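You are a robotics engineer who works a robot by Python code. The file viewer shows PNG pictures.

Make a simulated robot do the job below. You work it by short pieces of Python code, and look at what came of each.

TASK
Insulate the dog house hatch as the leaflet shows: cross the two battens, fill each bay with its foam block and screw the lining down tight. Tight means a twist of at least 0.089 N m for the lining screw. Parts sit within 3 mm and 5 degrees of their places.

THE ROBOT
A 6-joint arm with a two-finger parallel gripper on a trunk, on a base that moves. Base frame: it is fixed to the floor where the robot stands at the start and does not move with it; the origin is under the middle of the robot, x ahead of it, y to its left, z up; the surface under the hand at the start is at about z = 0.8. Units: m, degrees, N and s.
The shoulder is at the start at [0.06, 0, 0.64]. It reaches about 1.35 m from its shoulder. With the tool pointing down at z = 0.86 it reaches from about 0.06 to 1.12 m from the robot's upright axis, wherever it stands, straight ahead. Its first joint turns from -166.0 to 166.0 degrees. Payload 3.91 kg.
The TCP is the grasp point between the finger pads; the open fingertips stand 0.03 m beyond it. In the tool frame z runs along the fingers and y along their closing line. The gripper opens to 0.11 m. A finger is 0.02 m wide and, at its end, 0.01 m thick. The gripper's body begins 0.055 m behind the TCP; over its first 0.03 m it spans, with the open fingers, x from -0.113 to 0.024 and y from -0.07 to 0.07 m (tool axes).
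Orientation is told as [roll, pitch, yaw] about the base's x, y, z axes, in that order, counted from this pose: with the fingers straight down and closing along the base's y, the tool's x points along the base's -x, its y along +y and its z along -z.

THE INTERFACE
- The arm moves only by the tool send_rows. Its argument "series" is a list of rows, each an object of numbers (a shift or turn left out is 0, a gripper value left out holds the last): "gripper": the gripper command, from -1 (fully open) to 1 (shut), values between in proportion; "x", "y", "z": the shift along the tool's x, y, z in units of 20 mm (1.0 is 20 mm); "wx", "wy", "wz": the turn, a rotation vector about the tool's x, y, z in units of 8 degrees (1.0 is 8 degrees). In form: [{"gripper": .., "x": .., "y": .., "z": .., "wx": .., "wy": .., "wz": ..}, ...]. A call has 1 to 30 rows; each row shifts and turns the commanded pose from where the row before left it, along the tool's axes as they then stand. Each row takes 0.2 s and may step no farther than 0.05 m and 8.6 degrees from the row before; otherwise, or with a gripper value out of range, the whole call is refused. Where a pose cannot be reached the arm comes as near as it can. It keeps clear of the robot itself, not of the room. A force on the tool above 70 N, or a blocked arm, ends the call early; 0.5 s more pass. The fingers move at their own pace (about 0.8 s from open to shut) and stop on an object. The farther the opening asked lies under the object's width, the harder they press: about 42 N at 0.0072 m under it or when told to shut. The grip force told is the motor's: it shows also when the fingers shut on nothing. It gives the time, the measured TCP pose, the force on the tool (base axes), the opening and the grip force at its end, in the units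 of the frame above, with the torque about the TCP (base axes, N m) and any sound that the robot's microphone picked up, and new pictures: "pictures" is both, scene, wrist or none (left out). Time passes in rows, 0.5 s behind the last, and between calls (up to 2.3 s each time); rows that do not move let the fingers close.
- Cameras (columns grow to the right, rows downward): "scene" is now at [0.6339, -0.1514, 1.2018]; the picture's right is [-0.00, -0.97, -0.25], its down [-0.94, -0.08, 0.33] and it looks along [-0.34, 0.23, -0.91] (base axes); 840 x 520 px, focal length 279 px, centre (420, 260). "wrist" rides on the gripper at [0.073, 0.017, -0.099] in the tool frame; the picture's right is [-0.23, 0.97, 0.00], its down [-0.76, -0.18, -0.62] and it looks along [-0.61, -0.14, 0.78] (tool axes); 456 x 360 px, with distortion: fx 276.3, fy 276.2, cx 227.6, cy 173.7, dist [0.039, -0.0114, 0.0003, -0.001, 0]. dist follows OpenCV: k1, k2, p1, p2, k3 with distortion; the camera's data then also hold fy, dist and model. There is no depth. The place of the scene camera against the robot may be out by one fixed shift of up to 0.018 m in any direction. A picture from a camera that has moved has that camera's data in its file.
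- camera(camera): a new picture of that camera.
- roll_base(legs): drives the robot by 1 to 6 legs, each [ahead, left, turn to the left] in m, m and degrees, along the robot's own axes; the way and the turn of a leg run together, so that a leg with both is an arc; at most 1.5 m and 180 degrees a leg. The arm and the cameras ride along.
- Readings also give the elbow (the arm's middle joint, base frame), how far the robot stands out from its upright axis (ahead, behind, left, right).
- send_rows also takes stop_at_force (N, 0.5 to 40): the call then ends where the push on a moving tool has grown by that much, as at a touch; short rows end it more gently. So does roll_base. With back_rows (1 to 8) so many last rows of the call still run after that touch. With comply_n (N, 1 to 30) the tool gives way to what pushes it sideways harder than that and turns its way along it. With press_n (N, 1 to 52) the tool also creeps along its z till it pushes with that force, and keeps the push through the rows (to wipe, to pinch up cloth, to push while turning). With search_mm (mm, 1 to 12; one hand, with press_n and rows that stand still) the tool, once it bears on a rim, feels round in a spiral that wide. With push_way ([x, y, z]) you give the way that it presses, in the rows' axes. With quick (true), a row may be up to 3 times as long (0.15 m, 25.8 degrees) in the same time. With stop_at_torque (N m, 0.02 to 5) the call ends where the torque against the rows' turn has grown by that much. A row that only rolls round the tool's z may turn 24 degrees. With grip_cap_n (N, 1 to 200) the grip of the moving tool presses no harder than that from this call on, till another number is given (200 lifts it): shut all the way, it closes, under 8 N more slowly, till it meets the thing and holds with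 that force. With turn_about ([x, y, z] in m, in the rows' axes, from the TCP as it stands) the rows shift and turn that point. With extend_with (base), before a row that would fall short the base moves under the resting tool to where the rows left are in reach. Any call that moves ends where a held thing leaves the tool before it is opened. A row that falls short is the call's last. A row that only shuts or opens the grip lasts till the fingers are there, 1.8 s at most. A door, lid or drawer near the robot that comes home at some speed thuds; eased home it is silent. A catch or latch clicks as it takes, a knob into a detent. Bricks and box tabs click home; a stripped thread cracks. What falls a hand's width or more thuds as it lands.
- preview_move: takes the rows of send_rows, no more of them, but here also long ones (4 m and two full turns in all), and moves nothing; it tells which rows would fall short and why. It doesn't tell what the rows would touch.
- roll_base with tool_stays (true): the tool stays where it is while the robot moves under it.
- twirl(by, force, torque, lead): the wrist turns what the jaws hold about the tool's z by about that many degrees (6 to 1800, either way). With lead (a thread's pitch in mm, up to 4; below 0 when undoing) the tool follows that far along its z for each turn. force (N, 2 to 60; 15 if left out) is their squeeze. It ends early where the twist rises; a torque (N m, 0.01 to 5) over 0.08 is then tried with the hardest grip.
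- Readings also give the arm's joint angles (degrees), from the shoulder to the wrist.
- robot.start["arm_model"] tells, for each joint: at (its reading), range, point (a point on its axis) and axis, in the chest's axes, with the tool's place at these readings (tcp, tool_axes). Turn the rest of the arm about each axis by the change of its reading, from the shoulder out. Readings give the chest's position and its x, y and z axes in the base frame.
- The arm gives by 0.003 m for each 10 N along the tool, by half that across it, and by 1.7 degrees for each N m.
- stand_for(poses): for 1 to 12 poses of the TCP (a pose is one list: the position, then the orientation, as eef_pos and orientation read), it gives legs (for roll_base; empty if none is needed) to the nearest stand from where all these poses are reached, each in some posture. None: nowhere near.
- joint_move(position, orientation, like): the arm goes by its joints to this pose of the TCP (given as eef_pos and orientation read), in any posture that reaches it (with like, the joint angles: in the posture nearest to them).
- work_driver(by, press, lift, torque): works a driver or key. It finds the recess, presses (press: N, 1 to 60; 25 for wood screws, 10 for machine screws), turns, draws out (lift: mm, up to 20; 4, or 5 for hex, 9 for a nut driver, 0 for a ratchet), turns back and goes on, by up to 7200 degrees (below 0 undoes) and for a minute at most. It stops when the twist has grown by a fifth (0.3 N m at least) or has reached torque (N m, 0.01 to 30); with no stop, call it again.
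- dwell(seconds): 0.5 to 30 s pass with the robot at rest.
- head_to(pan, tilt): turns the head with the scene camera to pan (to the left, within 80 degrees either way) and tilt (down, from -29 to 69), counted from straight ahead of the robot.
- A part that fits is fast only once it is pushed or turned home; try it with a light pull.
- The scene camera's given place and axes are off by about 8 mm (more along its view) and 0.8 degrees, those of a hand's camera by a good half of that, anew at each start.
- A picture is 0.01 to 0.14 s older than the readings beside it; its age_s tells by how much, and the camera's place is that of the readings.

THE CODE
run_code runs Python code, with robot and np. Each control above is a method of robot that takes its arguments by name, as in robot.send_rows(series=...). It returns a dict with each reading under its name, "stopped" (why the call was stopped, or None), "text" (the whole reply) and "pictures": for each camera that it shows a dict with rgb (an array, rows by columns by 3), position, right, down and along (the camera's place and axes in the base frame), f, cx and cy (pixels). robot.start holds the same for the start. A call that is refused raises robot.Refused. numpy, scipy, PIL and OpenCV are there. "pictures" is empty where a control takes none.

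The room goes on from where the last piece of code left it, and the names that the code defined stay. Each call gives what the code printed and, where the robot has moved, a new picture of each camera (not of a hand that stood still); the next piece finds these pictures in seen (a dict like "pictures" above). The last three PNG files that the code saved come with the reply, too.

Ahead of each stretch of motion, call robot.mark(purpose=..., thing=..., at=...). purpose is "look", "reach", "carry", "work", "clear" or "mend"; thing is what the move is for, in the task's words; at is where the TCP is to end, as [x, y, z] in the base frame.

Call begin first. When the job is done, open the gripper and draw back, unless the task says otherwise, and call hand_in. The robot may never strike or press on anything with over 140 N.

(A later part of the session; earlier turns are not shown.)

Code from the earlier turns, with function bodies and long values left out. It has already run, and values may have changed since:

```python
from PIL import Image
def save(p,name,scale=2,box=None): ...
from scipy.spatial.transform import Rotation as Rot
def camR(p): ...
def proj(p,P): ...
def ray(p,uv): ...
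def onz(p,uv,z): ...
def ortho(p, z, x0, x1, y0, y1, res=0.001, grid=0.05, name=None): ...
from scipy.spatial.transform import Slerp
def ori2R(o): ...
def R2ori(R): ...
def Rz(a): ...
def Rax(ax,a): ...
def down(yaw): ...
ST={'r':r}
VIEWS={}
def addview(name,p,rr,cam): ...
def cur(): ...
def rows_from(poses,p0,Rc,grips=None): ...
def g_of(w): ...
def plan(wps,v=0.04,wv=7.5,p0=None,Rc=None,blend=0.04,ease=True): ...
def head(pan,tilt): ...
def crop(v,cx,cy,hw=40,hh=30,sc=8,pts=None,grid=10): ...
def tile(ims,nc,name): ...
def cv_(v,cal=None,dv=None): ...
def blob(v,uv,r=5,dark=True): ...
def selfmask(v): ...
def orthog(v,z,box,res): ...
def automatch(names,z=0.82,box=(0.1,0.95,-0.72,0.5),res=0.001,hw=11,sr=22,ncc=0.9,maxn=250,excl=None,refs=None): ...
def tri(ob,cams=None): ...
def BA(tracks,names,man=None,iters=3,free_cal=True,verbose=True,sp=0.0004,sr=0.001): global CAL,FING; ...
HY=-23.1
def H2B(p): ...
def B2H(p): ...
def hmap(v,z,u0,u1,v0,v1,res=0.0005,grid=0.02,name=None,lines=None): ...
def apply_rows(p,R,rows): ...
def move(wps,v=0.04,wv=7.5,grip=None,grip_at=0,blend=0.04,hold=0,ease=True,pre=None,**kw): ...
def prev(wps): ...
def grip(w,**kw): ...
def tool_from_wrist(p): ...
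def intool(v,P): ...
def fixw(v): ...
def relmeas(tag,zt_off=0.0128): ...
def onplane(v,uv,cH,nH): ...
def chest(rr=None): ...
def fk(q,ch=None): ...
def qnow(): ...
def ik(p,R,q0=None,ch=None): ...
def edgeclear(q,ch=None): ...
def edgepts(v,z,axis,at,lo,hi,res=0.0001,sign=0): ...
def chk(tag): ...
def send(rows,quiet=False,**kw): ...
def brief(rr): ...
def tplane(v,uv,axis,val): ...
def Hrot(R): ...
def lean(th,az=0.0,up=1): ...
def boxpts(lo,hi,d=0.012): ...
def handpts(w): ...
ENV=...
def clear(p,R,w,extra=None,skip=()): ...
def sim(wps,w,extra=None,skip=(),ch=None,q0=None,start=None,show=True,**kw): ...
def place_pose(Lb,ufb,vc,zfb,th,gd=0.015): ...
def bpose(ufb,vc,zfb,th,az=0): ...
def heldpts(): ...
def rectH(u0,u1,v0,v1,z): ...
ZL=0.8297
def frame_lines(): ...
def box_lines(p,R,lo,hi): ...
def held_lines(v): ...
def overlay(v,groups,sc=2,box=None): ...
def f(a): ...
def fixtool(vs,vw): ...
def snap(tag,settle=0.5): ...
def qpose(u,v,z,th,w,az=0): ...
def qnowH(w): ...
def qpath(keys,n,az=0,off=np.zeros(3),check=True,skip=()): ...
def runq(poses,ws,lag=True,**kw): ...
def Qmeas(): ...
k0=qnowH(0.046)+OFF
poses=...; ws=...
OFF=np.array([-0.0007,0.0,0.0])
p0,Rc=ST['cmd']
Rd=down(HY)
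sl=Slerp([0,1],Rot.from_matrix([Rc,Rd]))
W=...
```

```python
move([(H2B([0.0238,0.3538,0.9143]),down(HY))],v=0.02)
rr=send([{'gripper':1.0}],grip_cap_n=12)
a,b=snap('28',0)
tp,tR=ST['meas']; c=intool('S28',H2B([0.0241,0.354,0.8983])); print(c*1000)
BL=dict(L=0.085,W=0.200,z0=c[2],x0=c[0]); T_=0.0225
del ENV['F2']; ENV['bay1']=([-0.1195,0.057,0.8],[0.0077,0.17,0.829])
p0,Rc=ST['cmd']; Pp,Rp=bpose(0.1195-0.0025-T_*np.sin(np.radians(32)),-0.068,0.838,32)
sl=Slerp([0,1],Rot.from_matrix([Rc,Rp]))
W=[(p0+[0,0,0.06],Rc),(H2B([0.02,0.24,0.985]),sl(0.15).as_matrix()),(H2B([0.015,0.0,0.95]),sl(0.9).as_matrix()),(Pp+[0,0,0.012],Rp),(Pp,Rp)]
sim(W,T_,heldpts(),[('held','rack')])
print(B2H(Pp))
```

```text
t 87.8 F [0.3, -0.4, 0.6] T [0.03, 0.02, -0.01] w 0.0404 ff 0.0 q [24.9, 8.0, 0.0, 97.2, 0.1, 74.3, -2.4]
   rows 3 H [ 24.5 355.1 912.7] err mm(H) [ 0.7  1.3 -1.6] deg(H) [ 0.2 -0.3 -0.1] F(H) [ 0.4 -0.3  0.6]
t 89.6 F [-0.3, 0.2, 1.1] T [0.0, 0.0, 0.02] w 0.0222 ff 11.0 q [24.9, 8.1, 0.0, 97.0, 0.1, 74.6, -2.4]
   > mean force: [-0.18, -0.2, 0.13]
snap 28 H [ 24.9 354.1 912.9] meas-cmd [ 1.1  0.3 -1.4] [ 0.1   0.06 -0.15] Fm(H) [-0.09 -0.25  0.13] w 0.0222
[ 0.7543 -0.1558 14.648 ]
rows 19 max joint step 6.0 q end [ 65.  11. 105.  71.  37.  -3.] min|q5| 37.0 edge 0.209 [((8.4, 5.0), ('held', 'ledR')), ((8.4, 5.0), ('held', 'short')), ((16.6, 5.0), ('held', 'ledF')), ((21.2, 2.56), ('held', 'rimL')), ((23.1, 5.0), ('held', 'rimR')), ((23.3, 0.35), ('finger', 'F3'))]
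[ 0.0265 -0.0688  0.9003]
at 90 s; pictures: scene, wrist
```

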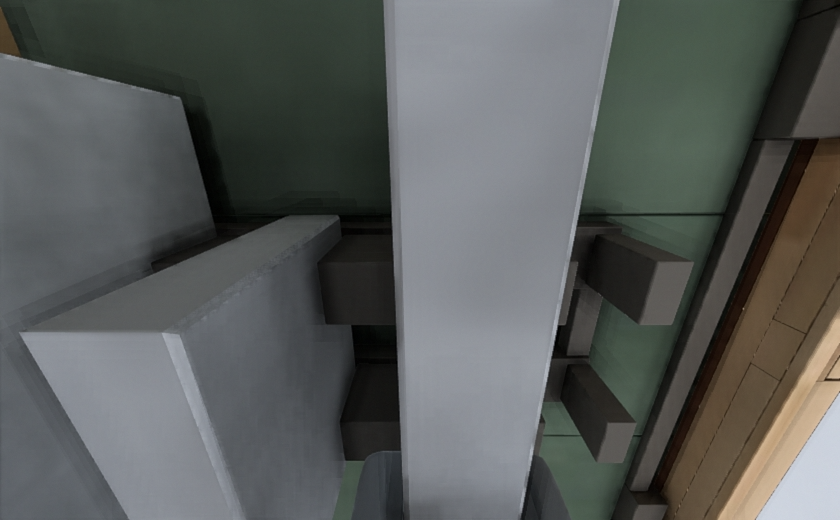

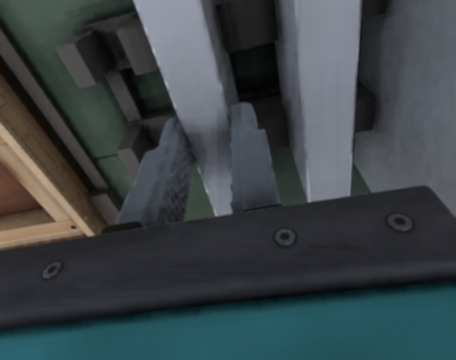

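```python
robot.mark(purpose="carry",thing="foam block 2",at=(Pp-[0,0,0.032]).round(4).tolist())
move(W)
head(0,3)
a,b=snap('29',0)
Image.fromarray(overlay('S29',[(frame_lines(),(255,0,0)),(held_lines('S29'),(0,200,0))],3,(300,100,840,520))).save('s.png')
Image.fromarray(overlay('W29',[(frame_lines(),(255,0,0)),(held_lines('W29'),(0,200,0))],3,(0,0,320,240))).save('w.png')
```

```text
t 93.8 F [0.5, -0.5, -0.5] T [-0.02, 0.03, 0.0] w 0.0223 ff 11.2 q [64.5, 11.0, 0.0, 105.4, 71.7, 36.9, -3.1]
   rows 19 H [ 24.3 -68.4 899.4] err mm(H) [-2.3  0.4 -0.9] deg(H) [-0.3 -0.1  0. ] F(H) [ 0.7 -0.3 -0.5]
snap 29 H [ 25.5 -67.9 899.9] meas-cmd [-1.   0.8 -0.5] [-0.4 -0.1  0. ] Fm(H) [ 0.85  0.04 -0.7 ] w 0.0223
at 95 s; pictures: scene, wrist, s.png, w.png
```

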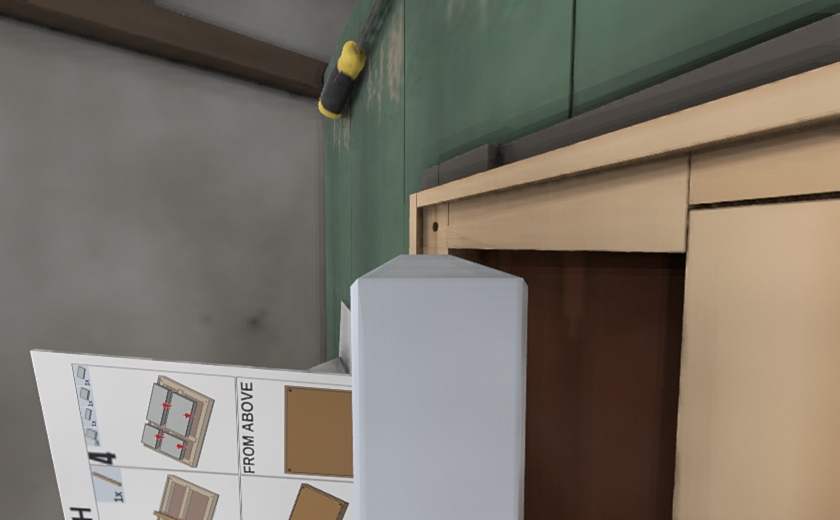

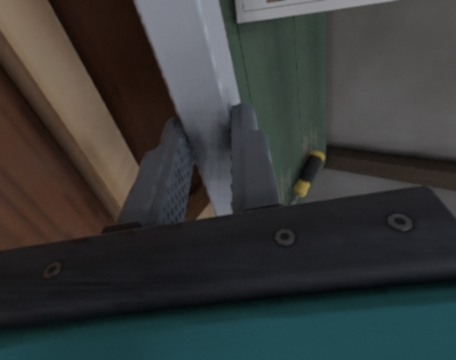

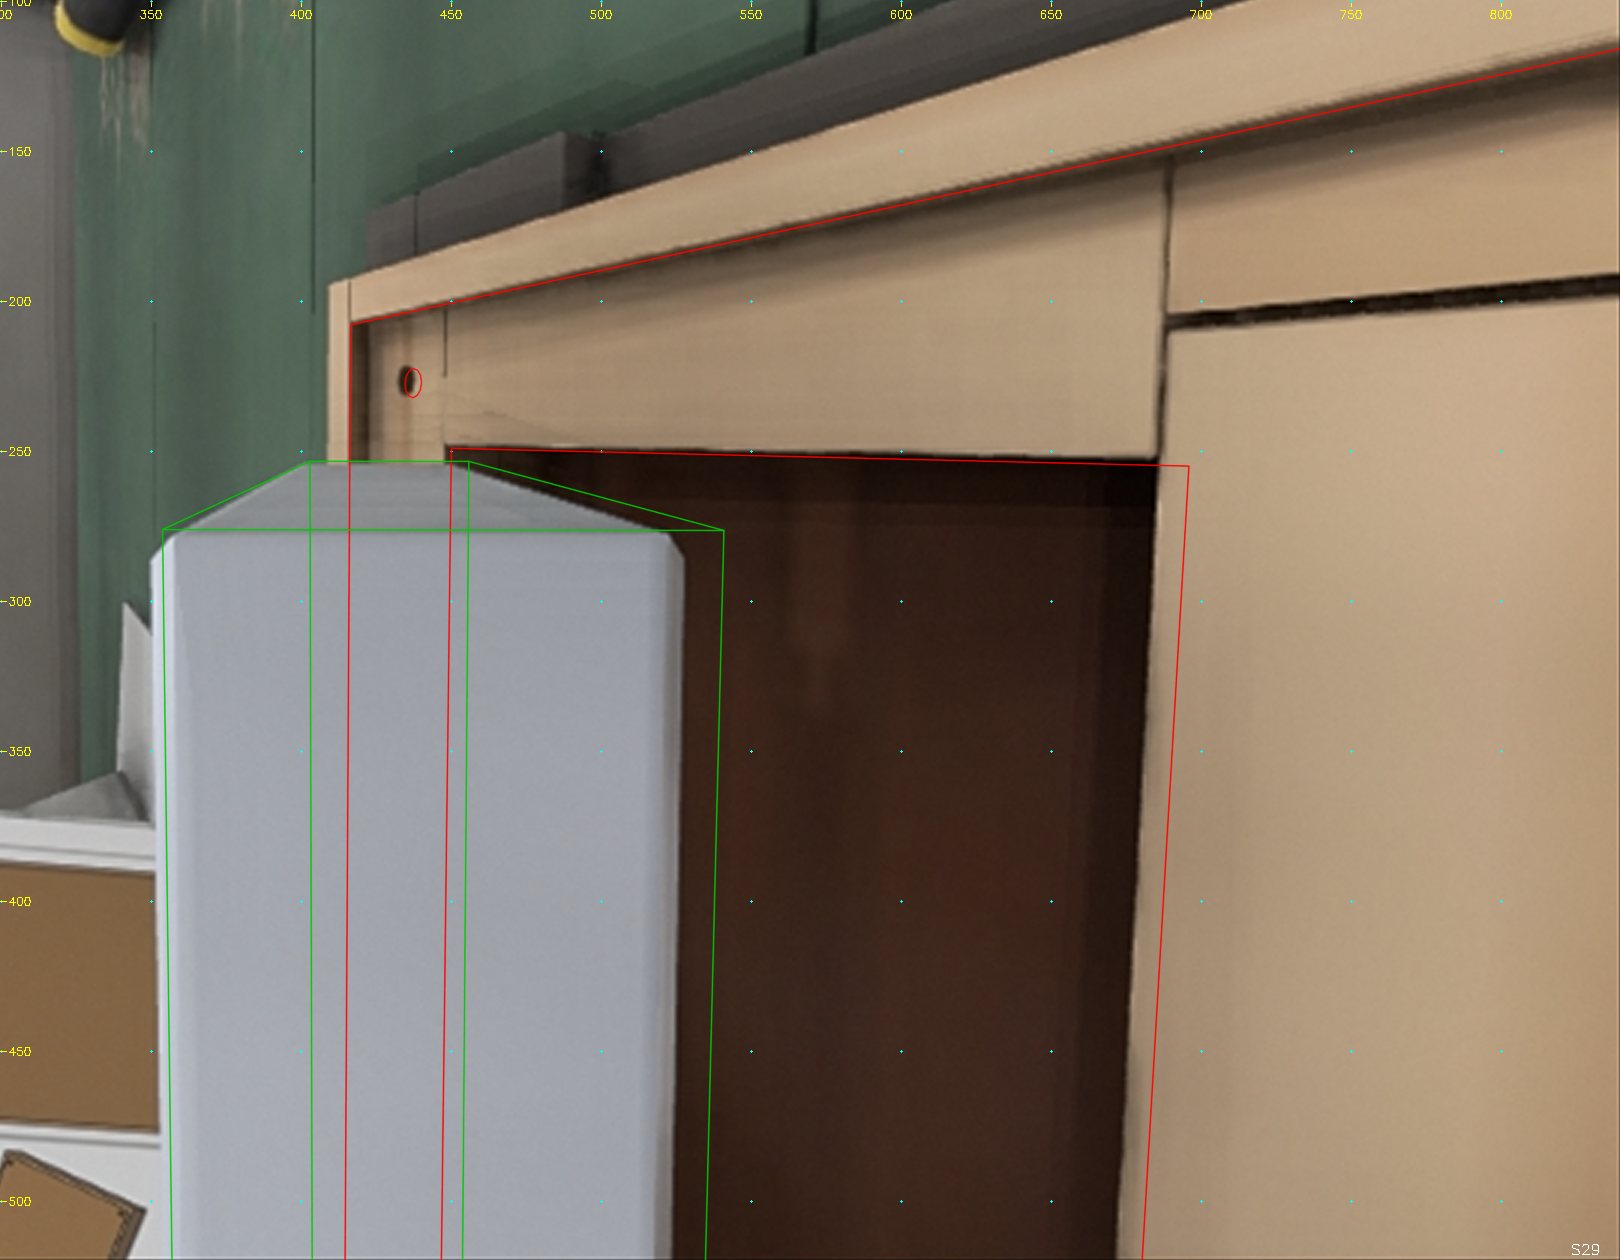

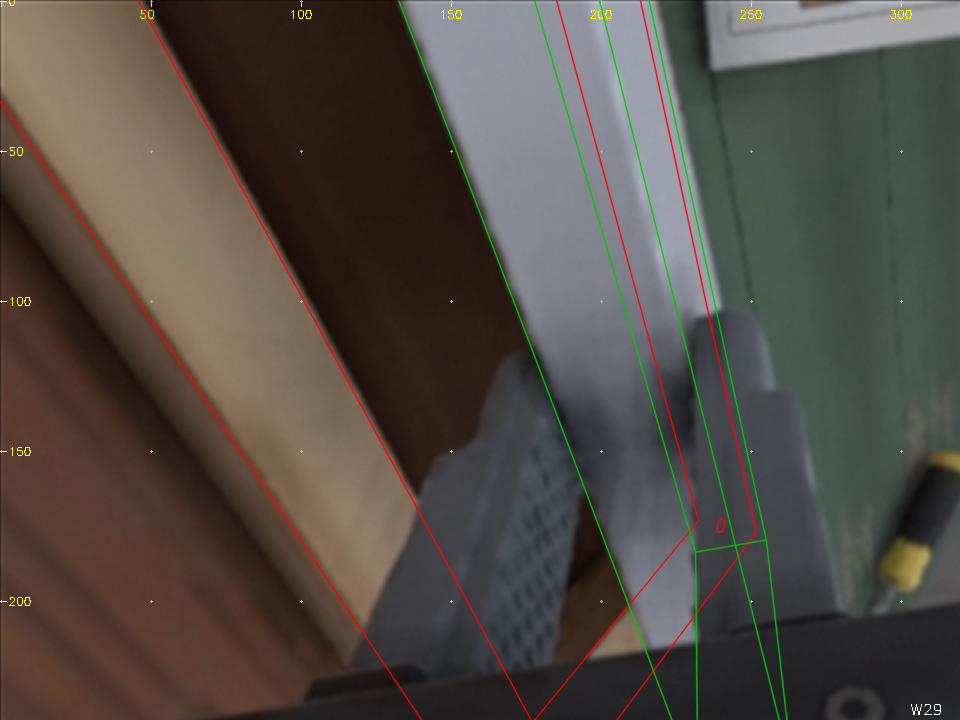

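```python
V=VIEWS['S29']
fc=tplane('S29',[[401,254.3],[451,254.3]],2,BL['z0']+BL['L']); nc=tplane('S29',[[357,277.5],[523,277.5]],2,BL['z0']); print(fc*1000,nc*1000)
print('block',B2H(V['tp']+np.vstack([fc,nc])@V['tR'].T)*1000)
print('bay',B2H(onz(cv_('S29'),[[448,247.7],[570,250],[686,252.3],[672,518]],ZL))*1000)
print(R2ori(Rz(-HY)@V['tR']), (V['tR'][:,0]@Rz(HY)).round(4))
```

```text
[[-98.803   12.0212  99.648 ]
 [-98.823   -9.2182  99.648 ]] [[-99.0687  10.8528  14.648 ]
 [-99.1011  -9.1217  14.648 ]]
block [[ 116.4476 -167.0098  858.1237]
 [ 105.2239 -167.1556  840.0927]
 [  43.6676 -166.9688  902.0498]
 [  33.1123 -167.1196  885.0927]]
bay [[ 121.0852 -169.7927  829.7   ]
 [  59.8331 -169.7618  829.7   ]
 [  33.3344 -169.7231  829.7   ]
 [  33.1325 -107.2832  829.7   ]]
[ 58.1  -0.4 -90. ] [ 0.     1.    -0.007]
at 95 s; pictures: none, as the robot has not moved
```

```python
p0,Rc=ST['cmd']; Rn=Rz(HY)@Rax([1,0,0],0.3)@Rz(-HY)@Rc
move([(p0+Rz(HY)@[0.001,-0.0015,-0.005],Rn),(p0+Rz(HY)@[0.001,-0.0015,-0.032],Rn)],v=0.008,stop_at_force=4,blend=0.003)
a,b=snap('30'); print(Qmeas())
Image.fromarray(overlay('S30',[(frame_lines(),(255,0,0)),(held_lines('S30'),(0,200,0))],3,(300,150,740,400))).save('s.png')
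```

```text
t 96.7 F [-1.1, 1.1, 3.7] T [-0.11, -0.19, 0.03] w 0.0223 ff 10.8 q [64.7, 12.5, 0.0, 107.0, 75.8, 36.4, -7.9]
   rows 6 H [ 26.6 -70.  867.5] err mm(H) [-0.9  0.3 -0.8] deg(H) [ 0.1 -0.2  0.1] F(H) [-1.4  0.6  3.7]
snap 30 H [ 26.2 -70.5 867.8] meas-cmd [-1.3 -0.2 -0.6] [ 0.1 -0.3  0.1] Fm(H) [-1.38  0.54  3.28] w 0.0223
[ 45.7 -70.3 842.3]
at 97 s; pictures: scene, wrist, s.png
```

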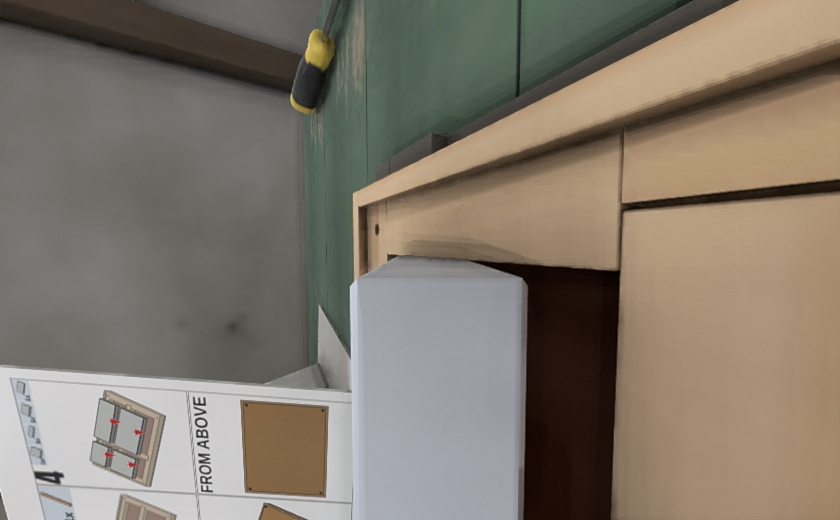

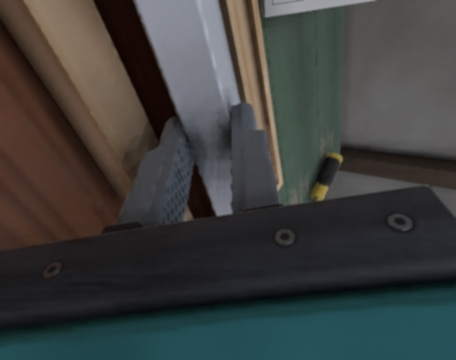

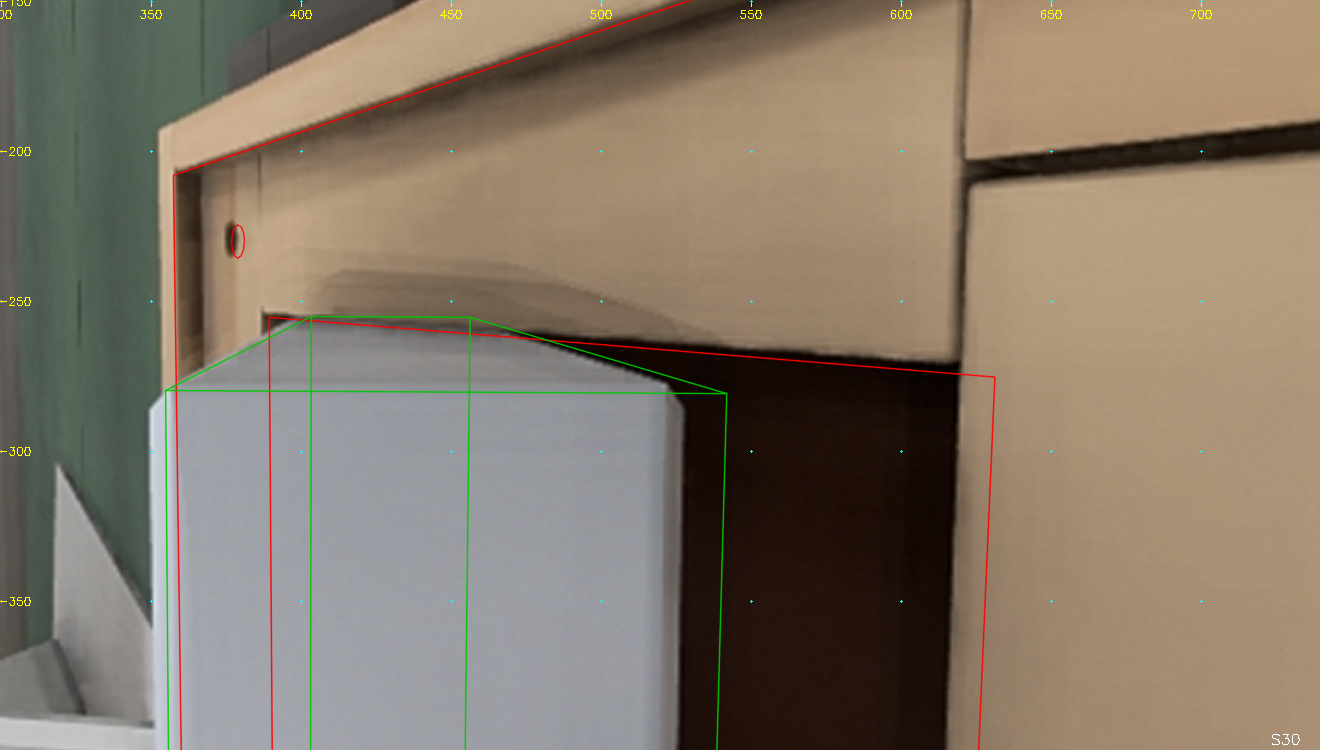

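```python
OFF=np.array([-0.0013,0.0,-0.0008])
k0=qnowH(0.0225)+OFF; print(k0)
robot.mark(purpose="work",thing="foam block 2",at=qpose(0.036,-0.069,0.841,44,0.046)[0].round(4).tolist())
poses,ws=qpath([(k0[0],k0[1],k0[2],32,0.0235),(0.036,-0.0698,0.8415,38,0.036),(0.0225,-0.069,0.8412,44,0.046)],[2,3],off=OFF)
runq(poses,ws)
a,b=snap('31',0); print(Qmeas())
```

```text
[ 0.0457 -0.0701  0.8421]
clear [(3.9, ('finger', 'long'))]
t 98.6 F [-0.2, -0.5, -0.3] T [-0.01, -0.01, 0.01] w 0.0463 ff 0.0 q [63.6, 11.9, 0.0, 102.7, 49.9, 38.5, 15.9]
snap 31 H [ 17.2 -70.  877.9] meas-cmd [-1.  -1.  -1.5] [ 0.1 -0.  -0.1] Fm(H) [ 0.01 -0.54 -0.3 ] w 0.0463
[ 22.5 -69.9 840.2]
at 99 s; pictures: scene, wrist
```

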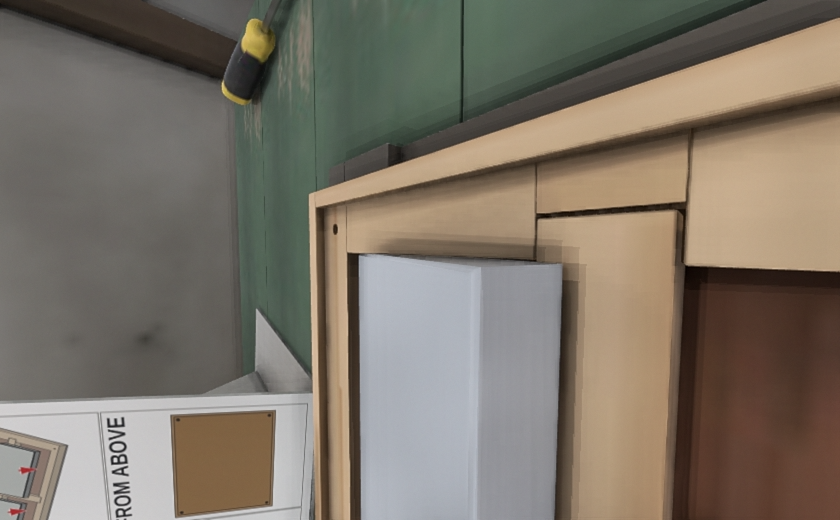

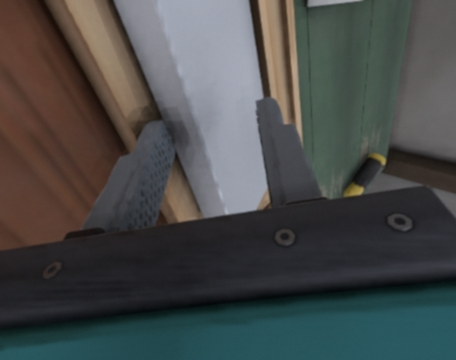

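```python
OFF=np.array([-0.001,-0.0005,-0.0015])
k0=qnowH(0.046)+OFF
poses,ws=qpath([(k0[0],k0[1],k0[2],44,0.046),(0.0385,-0.069,0.8395,44,0.046)],[4],off=OFF)
runq(poses,ws,stop_at_force=4)
a,b=snap('32',0); print(Qmeas())
tile([crop('S32',580,275,40,30,8),crop('S32',365,260,40,30,8)],4,'s.png')
```

```text
clear [(2.6, ('finger', 'long'))]
t 100.1 F [0.1, 1.1, -0.6] T [0.02, -0.02, -0.01] w 0.0463 ff 0.2 q [62.9, 12.7, 0.0, 101.9, 49.6, 38.1, 16.7]
   > stopped in row 4: the force on the tool changed by as much as was asked; the commanded pose now lies on the row's line, as far along as the tool got
snap 32 H [ 28.5 -69.  876.7] meas-cmd [ 1.  -0.3 -2.1] [ 0.1 -0.  -0.1] Fm(H) [-0.34  1.05 -0.6 ] w 0.0463
[ 33.8 -69.  839. ]
at 100 s; pictures: scene, wrist
```

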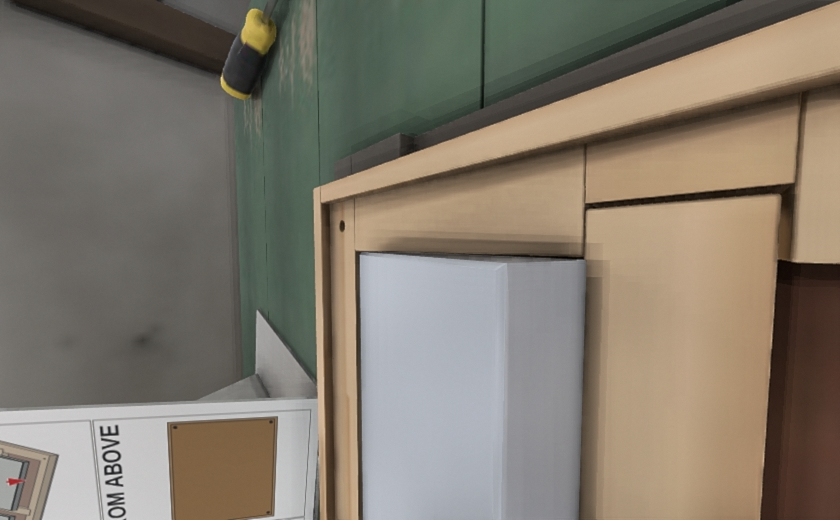

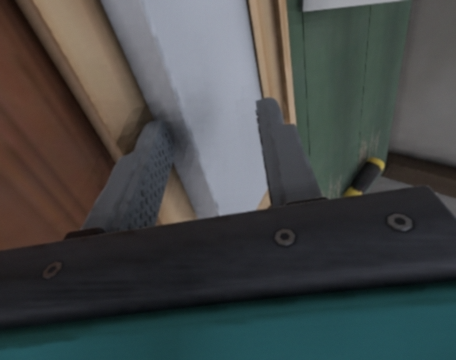

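```python
k0=qnowH(0.046)+OFF
poses,ws=qpath([(k0[0],k0[1],k0[2],44,0.046),(0.030,-0.069,0.846,46,0.046),(0.033,-0.069,0.864,53,0.046),(0.051,-0.069,0.862,60,0.046)],[1,2,2],off=OFF)
runq(poses,ws)
a,b=snap('33',0); print(Qmeas())
```

```text
clear [(9.4, ('finger', 'long'))]
t 101.5 F [0.1, 0.2, 0.0] T [-0.01, 0.01, 0.0] w 0.0463 ff 0.0 q [59.3, 16.5, 0.0, 90.2, 23.1, 50.6, 42.0]
snap 33 H [ 58.2 -68.9 900. ] meas-cmd [ 1.2 -0.4 -1. ] [ 0.2 -0.1 -0.1] Fm(H) [0.01 0.22 0.  ] w 0.0463
[ 52.9 -68.8 862.3]
at 102 s; pictures: scene, wrist
```

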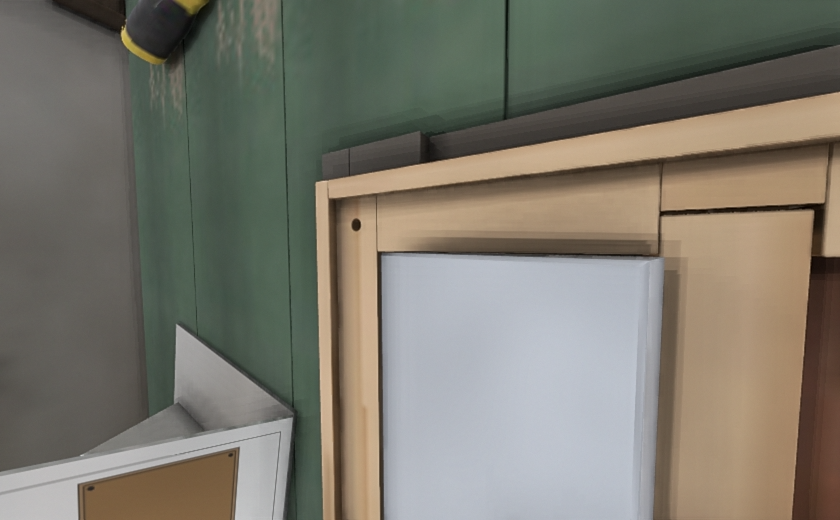

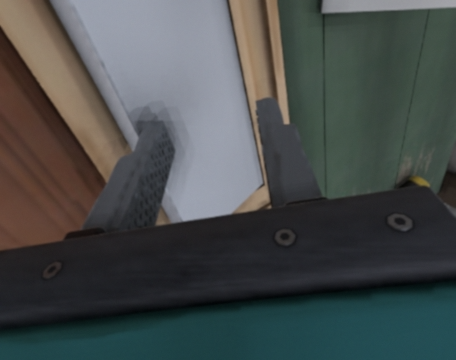

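```python
OFF=np.array([0.0005,-0.0004,-0.001])
k0=qnowH(0.046)+OFF
poses,ws=qpath([(k0[0],k0[1],k0[2],60,0.046),(0.053,-0.069,0.831,60,0.046)],[7],off=OFF)
runq(poses,ws,stop_at_force=10)
a,b=snap('34',0); print(Qmeas())
```

```text
clear [(9.1, ('finger', 'long'))]
t 102.8 F [0.5, 0.1, 1.7] T [0.0, -0.02, -0.01] w 0.0463 ff 0.0 q [59.3, 16.7, 0.0, 90.8, 23.4, 49.9, 41.6]
   > stopped in row 4: the force on the tool changed by as much as was asked; the commanded pose now lies on the row's line, as far along as the tool got
snap 34 H [ 58.2 -69.3 892.4] meas-cmd [ 1.1 -0.8  1.8] [ 0.2 -0.1 -0.1] Fm(H) [0.42 0.29 1.7 ] w 0.0463
[ 52.9 -69.2 854.7]
at 103 s; pictures: scene, wrist
```

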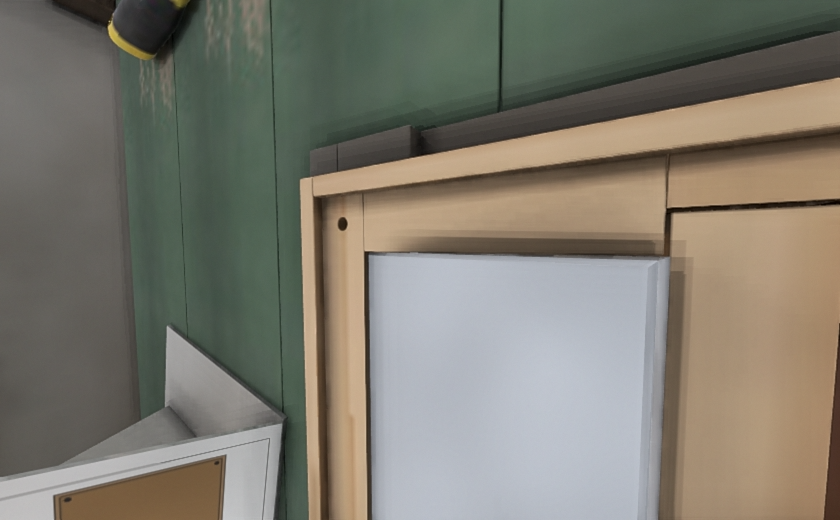

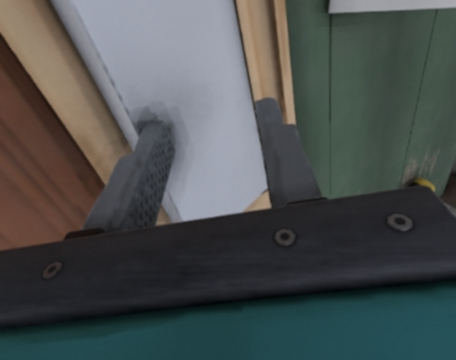

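```python
tile([crop('S32',580,255,50,60,6),crop('S32',365,260,30,30,12),crop('S32',775,225,50,60,6),crop('S34',665,245,50,60,6),crop('S34',370,260,30,30,12),hmap('S32',ZL,0.0,0.05,-0.195,-0.135,0.0001,0.005)],3,'t2.png')
```

```text
at 103 s; pictures: none, as the robot has not moved
```

View /workdir/runs/start0/t2.png

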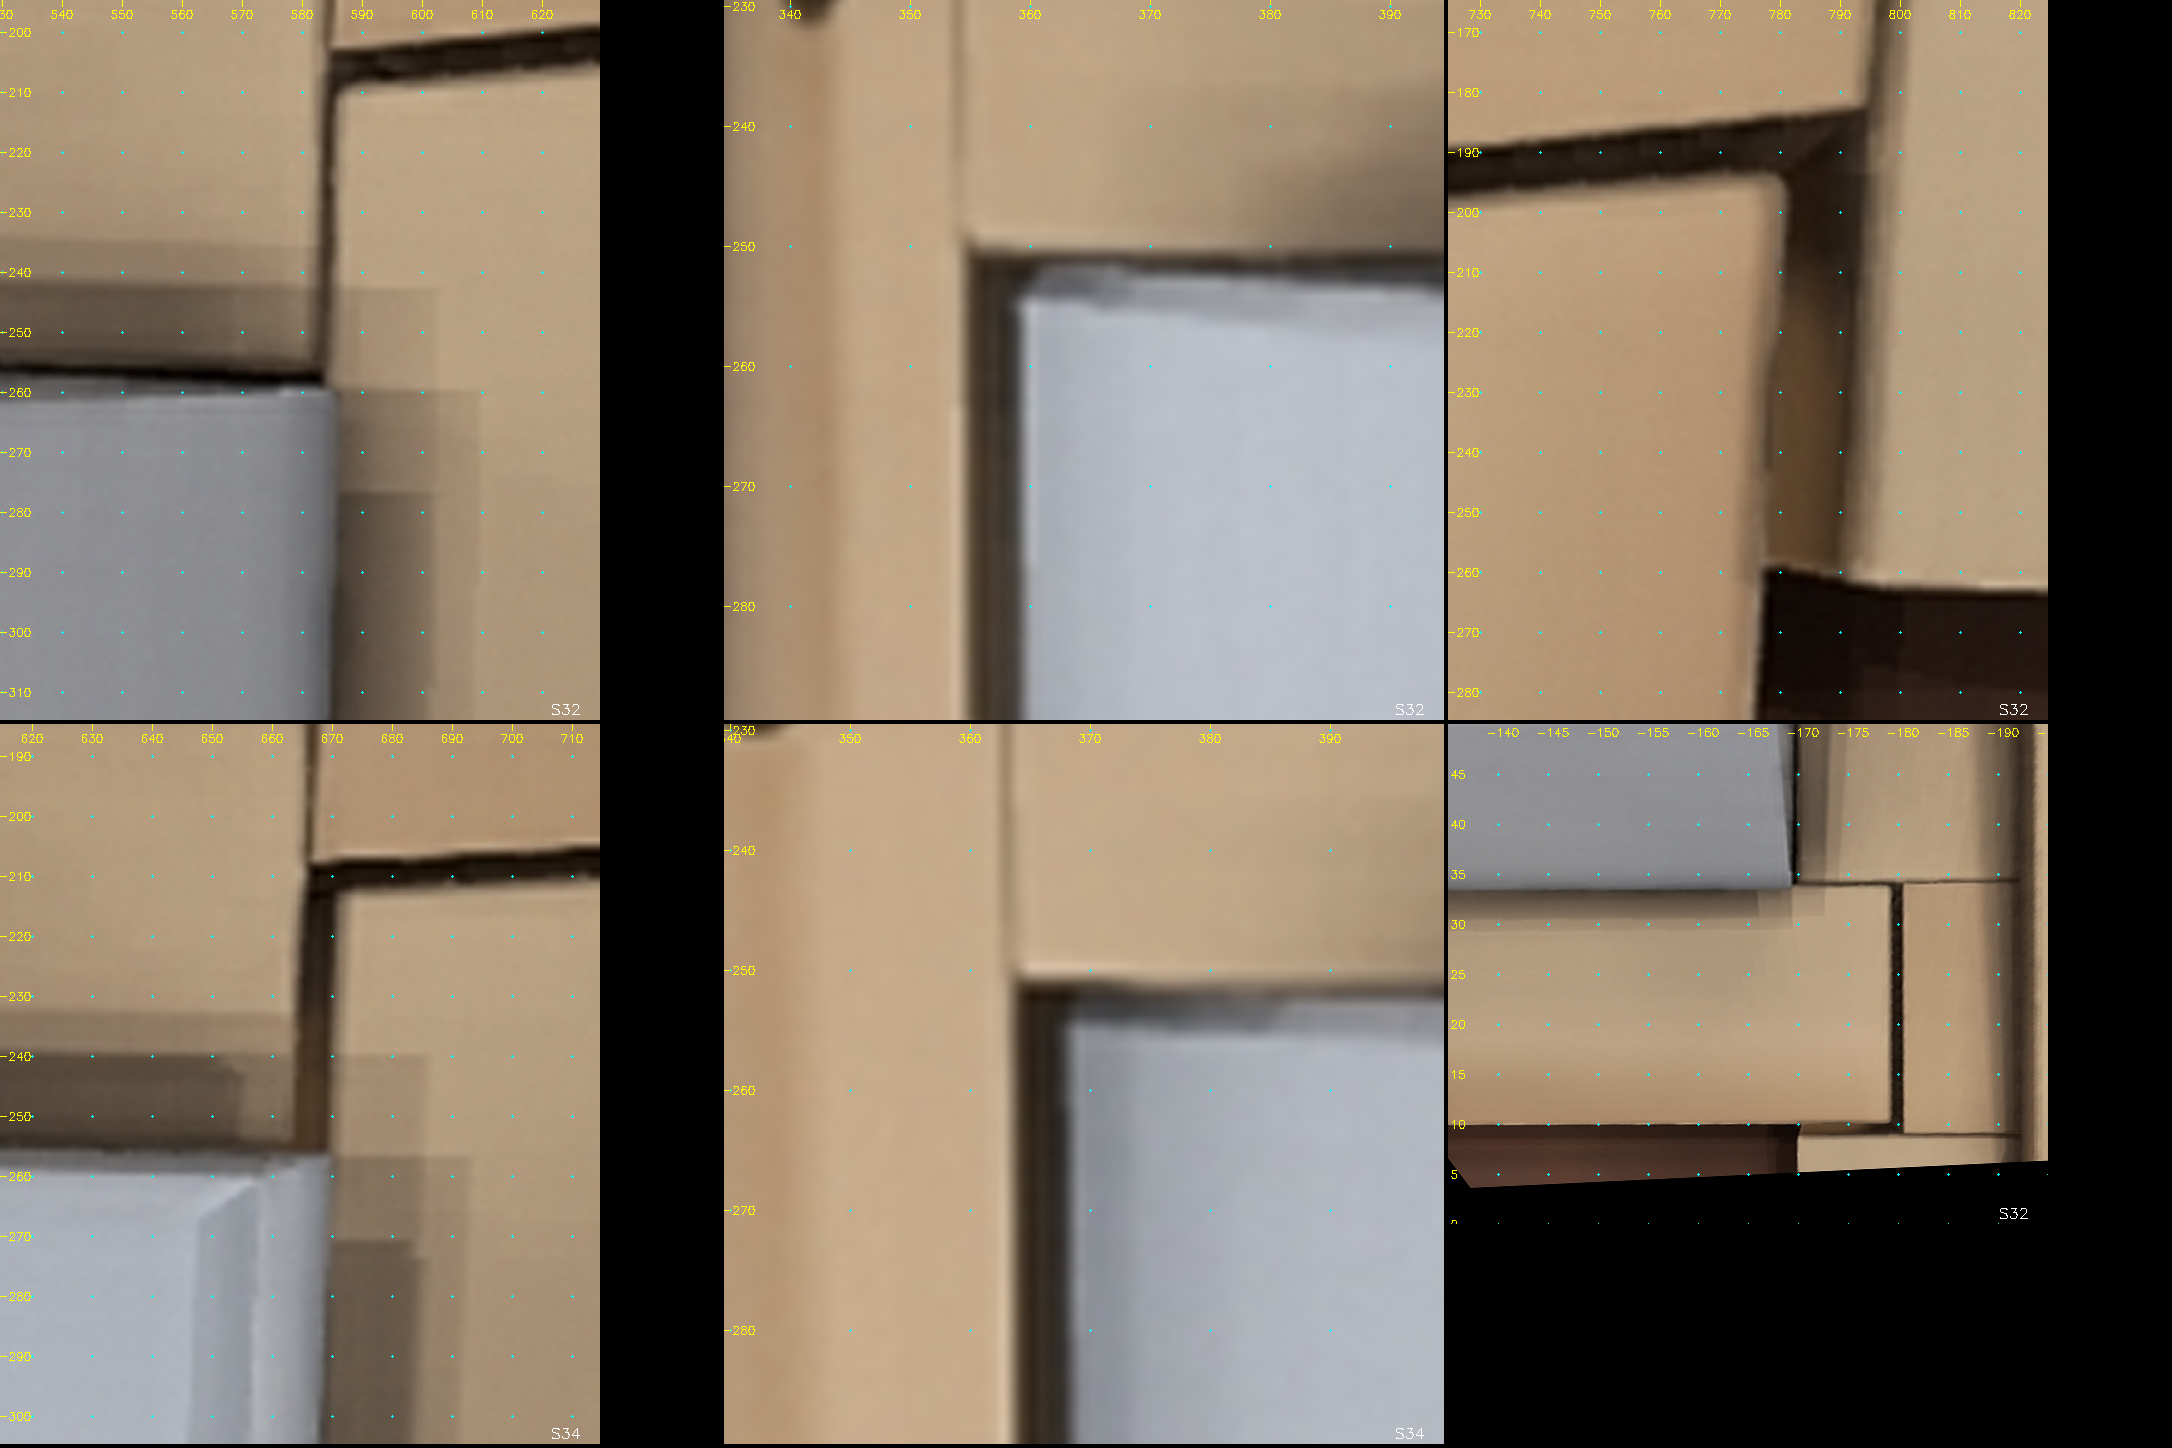

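```python
k0=qnowH(0.046)+OFF; print(k0)
poses,ws=qpath([(k0[0],k0[1],k0[2],60,0.046),(0.053,-0.069,0.830,60,0.046)],[8],off=OFF)
runq(poses,ws,stop_at_force=25)
a,b=snap('35',0); print(Qmeas())
```

```text
[ 0.0527 -0.0689  0.8522]
clear [(8.7, ('finger', 'long'))]
t 104.8 F [0.5, -0.6, 1.0] T [-0.01, 0.02, 0.02] w 0.0462 ff 0.1 q [59.3, 17.1, 0.0, 92.4, 24.2, 48.0, 40.5]
snap 35 H [ 57.8 -68.9 871.8] meas-cmd [ 0.4 -0.3  3.3] [ 0.1 -0.1 -0.1] Fm(H) [ 0.7  -0.36  1.  ] w 0.0462
[ 52.6 -68.9 834.1]
at 105 s; pictures: scene, wrist
```

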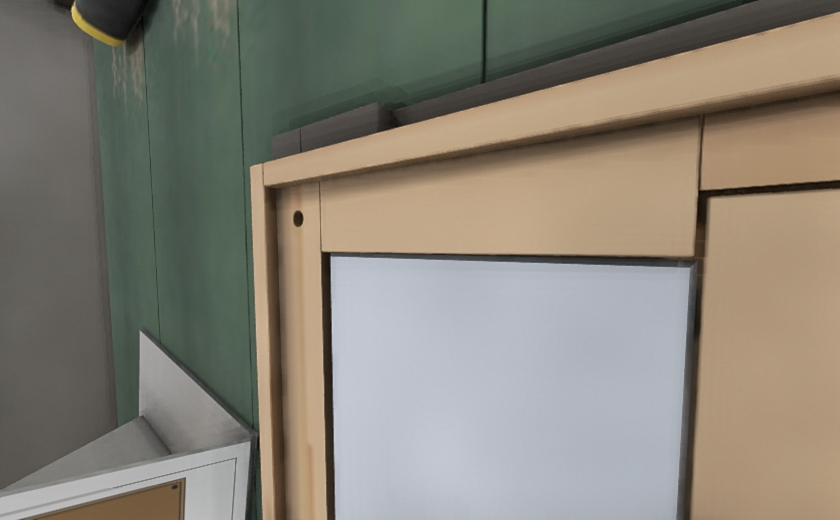

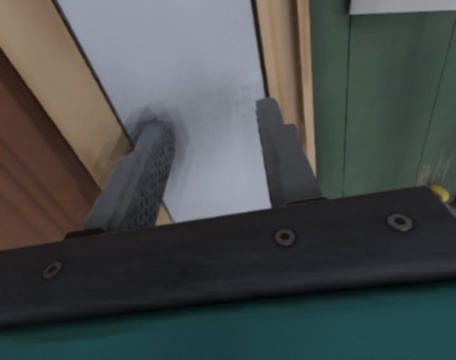

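```python
ENV['bay2']=([0.0317,-0.169,0.8],[0.1195,0.033,0.829])
p0,Rc=ST['cmd']; Rd=down(HY); sl=Slerp([0,1],Rot.from_matrix([Rc,Rd]))
W=[(p0+[0,0,0.035],Rc),(H2B([0.04,0.10,0.96]),sl(0.35).as_matrix()),(H2B([0.025,0.36,0.975]),Rd),(H2B([0.0238,0.4087,0.945]),Rd)]
sim(W,0.04)
robot.mark(purpose="reach",thing="foam block 3",at=H2B([0.0243,0.4087,0.9133]).round(4).tolist())
move(W,grip=0.04,grip_at=1)
head(0,20)
a,b=snap('36',0)
tile([hmap('S36',0.8983,-0.05,0.10,0.38,0.44,0.00025,0.01),hmap('W36',0.8983,-0.05,0.1,0.38,0.44,0.00025,0.01)],2,'t.png')
```

```text
rows 17 max joint step 3.6 q end [20.  8. 94. -0. 78.  3.] min|q5| 49.0 edge 0.267 [((10.2, 4.0), ('finger', 'F4')), ((18.7, 4.0), ('finger', 'F3')), ((19.4, 0.6), ('finger', 'bay2')), ((23.8, 0.6), ('finger', 'long'))]
t 108.5 F [0.2, 0.3, -0.7] T [-0.02, -0.03, 0.0] w 0.0403 ff 0.0 q [20.1, 7.5, 0.0, 94.3, -0.1, 77.9, 2.4]
   rows 17 H [ 25.  409.  945.5] err mm(H) [1.2 0.3 0.5] deg(H) [-0.1  0.  -0.2] F(H) [ 0.1  0.4 -0.7]
snap 36 H [ 23.6 409.3 946.2] meas-cmd [-0.2  0.6  1.2] [ 0.1 -0.  -0.3] Fm(H) [ 0.51  0.33 -0.1 ] w 0.0403
at 110 s; pictures: scene, wrist, t.png
```

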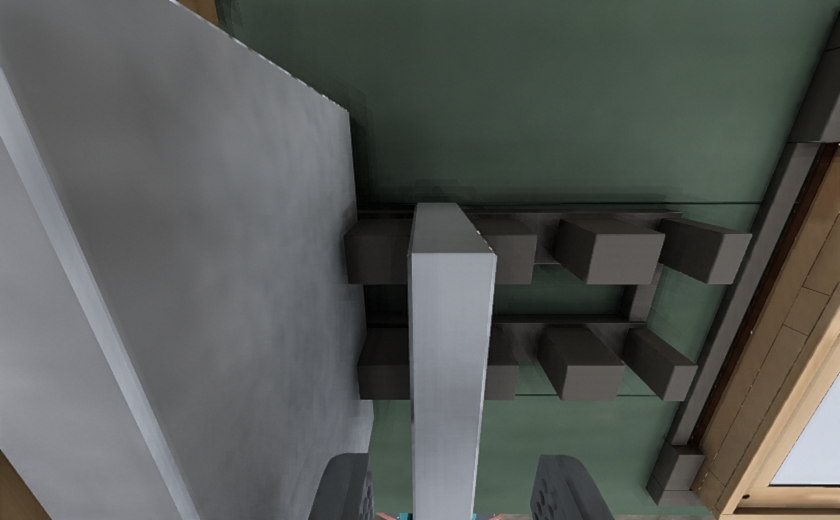

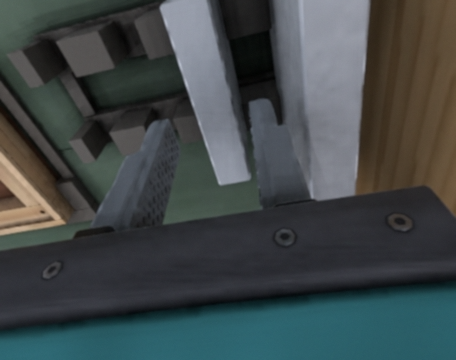

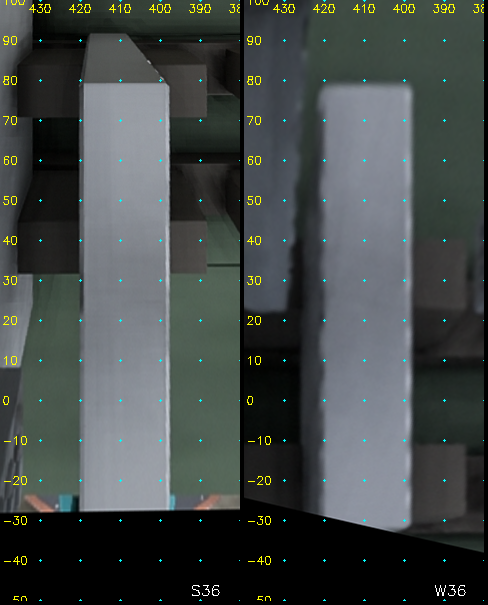

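```python
move([(H2B([0.024,0.4084,0.9128]),down(HY+0.15))],v=0.02)
rr=send([{'gripper':1.0}],grip_cap_n=12)
a,b=snap('37',0)
c=intool('S37',H2B([0.0242,0.4089,0.8983])); print(c*1000)
BL=dict(L=0.085,W=0.110,z0=c[2],x0=c[0])
del ENV['F3']
p0,Rc=ST['cmd']; Pp,Rp=bpose(0.1195-0.002-T_*np.sin(np.radians(32)),0.1136,0.838,32)
sl=Slerp([0,1],Rot.from_matrix([Rc,Rp]))
W=[(p0+[0,0,0.06],Rc),(H2B([0.02,0.30,0.985]),sl(0.15).as_matrix()),(H2B([0.015,0.14,0.945]),sl(0.85).as_matrix()),(Pp+[0,0,0.012],Rp),(Pp,Rp)]
sim(W,T_,heldpts(),[('held','rack')])
if abs(ST['r']['gripper_width']-0.0223)<0.002:
    robot.mark(purpose="carry",thing="foam block 3",at=(Pp-[0,0,0.032]).round(4).tolist())
    move(W)
    a,b=snap('38')
    Image.fromarray(overlay('S38',[(frame_lines(),(255,0,0)),(held_lines('S38'),(0,200,0))],3,(300,100,840,400))).save('s.png')
```

```text
t 110.8 F [0.4, -0.2, 0.1] T [0.02, 0.0, 0.01] w 0.0403 ff 0.0 q [20.2, 8.0, 0.0, 97.0, 0.0, 74.7, 2.3]
   rows 3 H [ 24.6 409.4 915.3] err mm(H) [0.6 1.  2.5] deg(H) [ 0.1  -0.   -0.45] F(H) [ 0.4 -0.   0.1]
t 112.3 F [-0.2, 0.5, 0.5] T [0.0, -0.04, -0.01] w 0.0225 ff 10.7 q [20.3, 8.0, 0.0, 96.9, 0.2, 74.8, 1.9]
   > mean force: [0.09, 0.1, 0.2]
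snap 37 H [ 24.3 408.8 915.3] meas-cmd [0.3 0.4 2.5] [ 0.2   0.1  -0.15] Fm(H) [0.04 0.13 0.2 ] w 0.0225
[ 0.0814  0.0076 16.9566]
rows 18 max joint step 9.2 q end [ 51.   2. 117.  75.  25.   0.] min|q5| 25.0 edge 0.21 [((8.4, 5.0), ('held', 'ledL')), ((8.4, 5.0), ('held', 'short')), ((16.2, 5.0), ('held', 'ledF')), ((18.0, 0.36), ('finger', 'F4')), ((21.9, 3.6), ('held', 'rimL'))]
t 116.4 F [0.6, 0.3, 0.3] T [-0.03, 0.03, 0.0] w 0.0225 ff 11.0 q [50.8, 1.2, 0.0, 116.8, 75.2, 24.6, 0.7]
   rows 18 H [ 24.4 112.3 904.3] err mm(H) [-0.7 -1.2  2.7] deg(H) [ 0.2 -0.3 -0.3] F(H) [0.4 0.5 0.3]
snap 38 H [ 25.1 113.5 904.3] meas-cmd [0.  0.  2.7] [ 0.1 -0.2 -0.3] Fm(H) [-0.09 -0.25 -0.02] w 0.0225
at 117 s; pictures: scene, wrist, s.png
```

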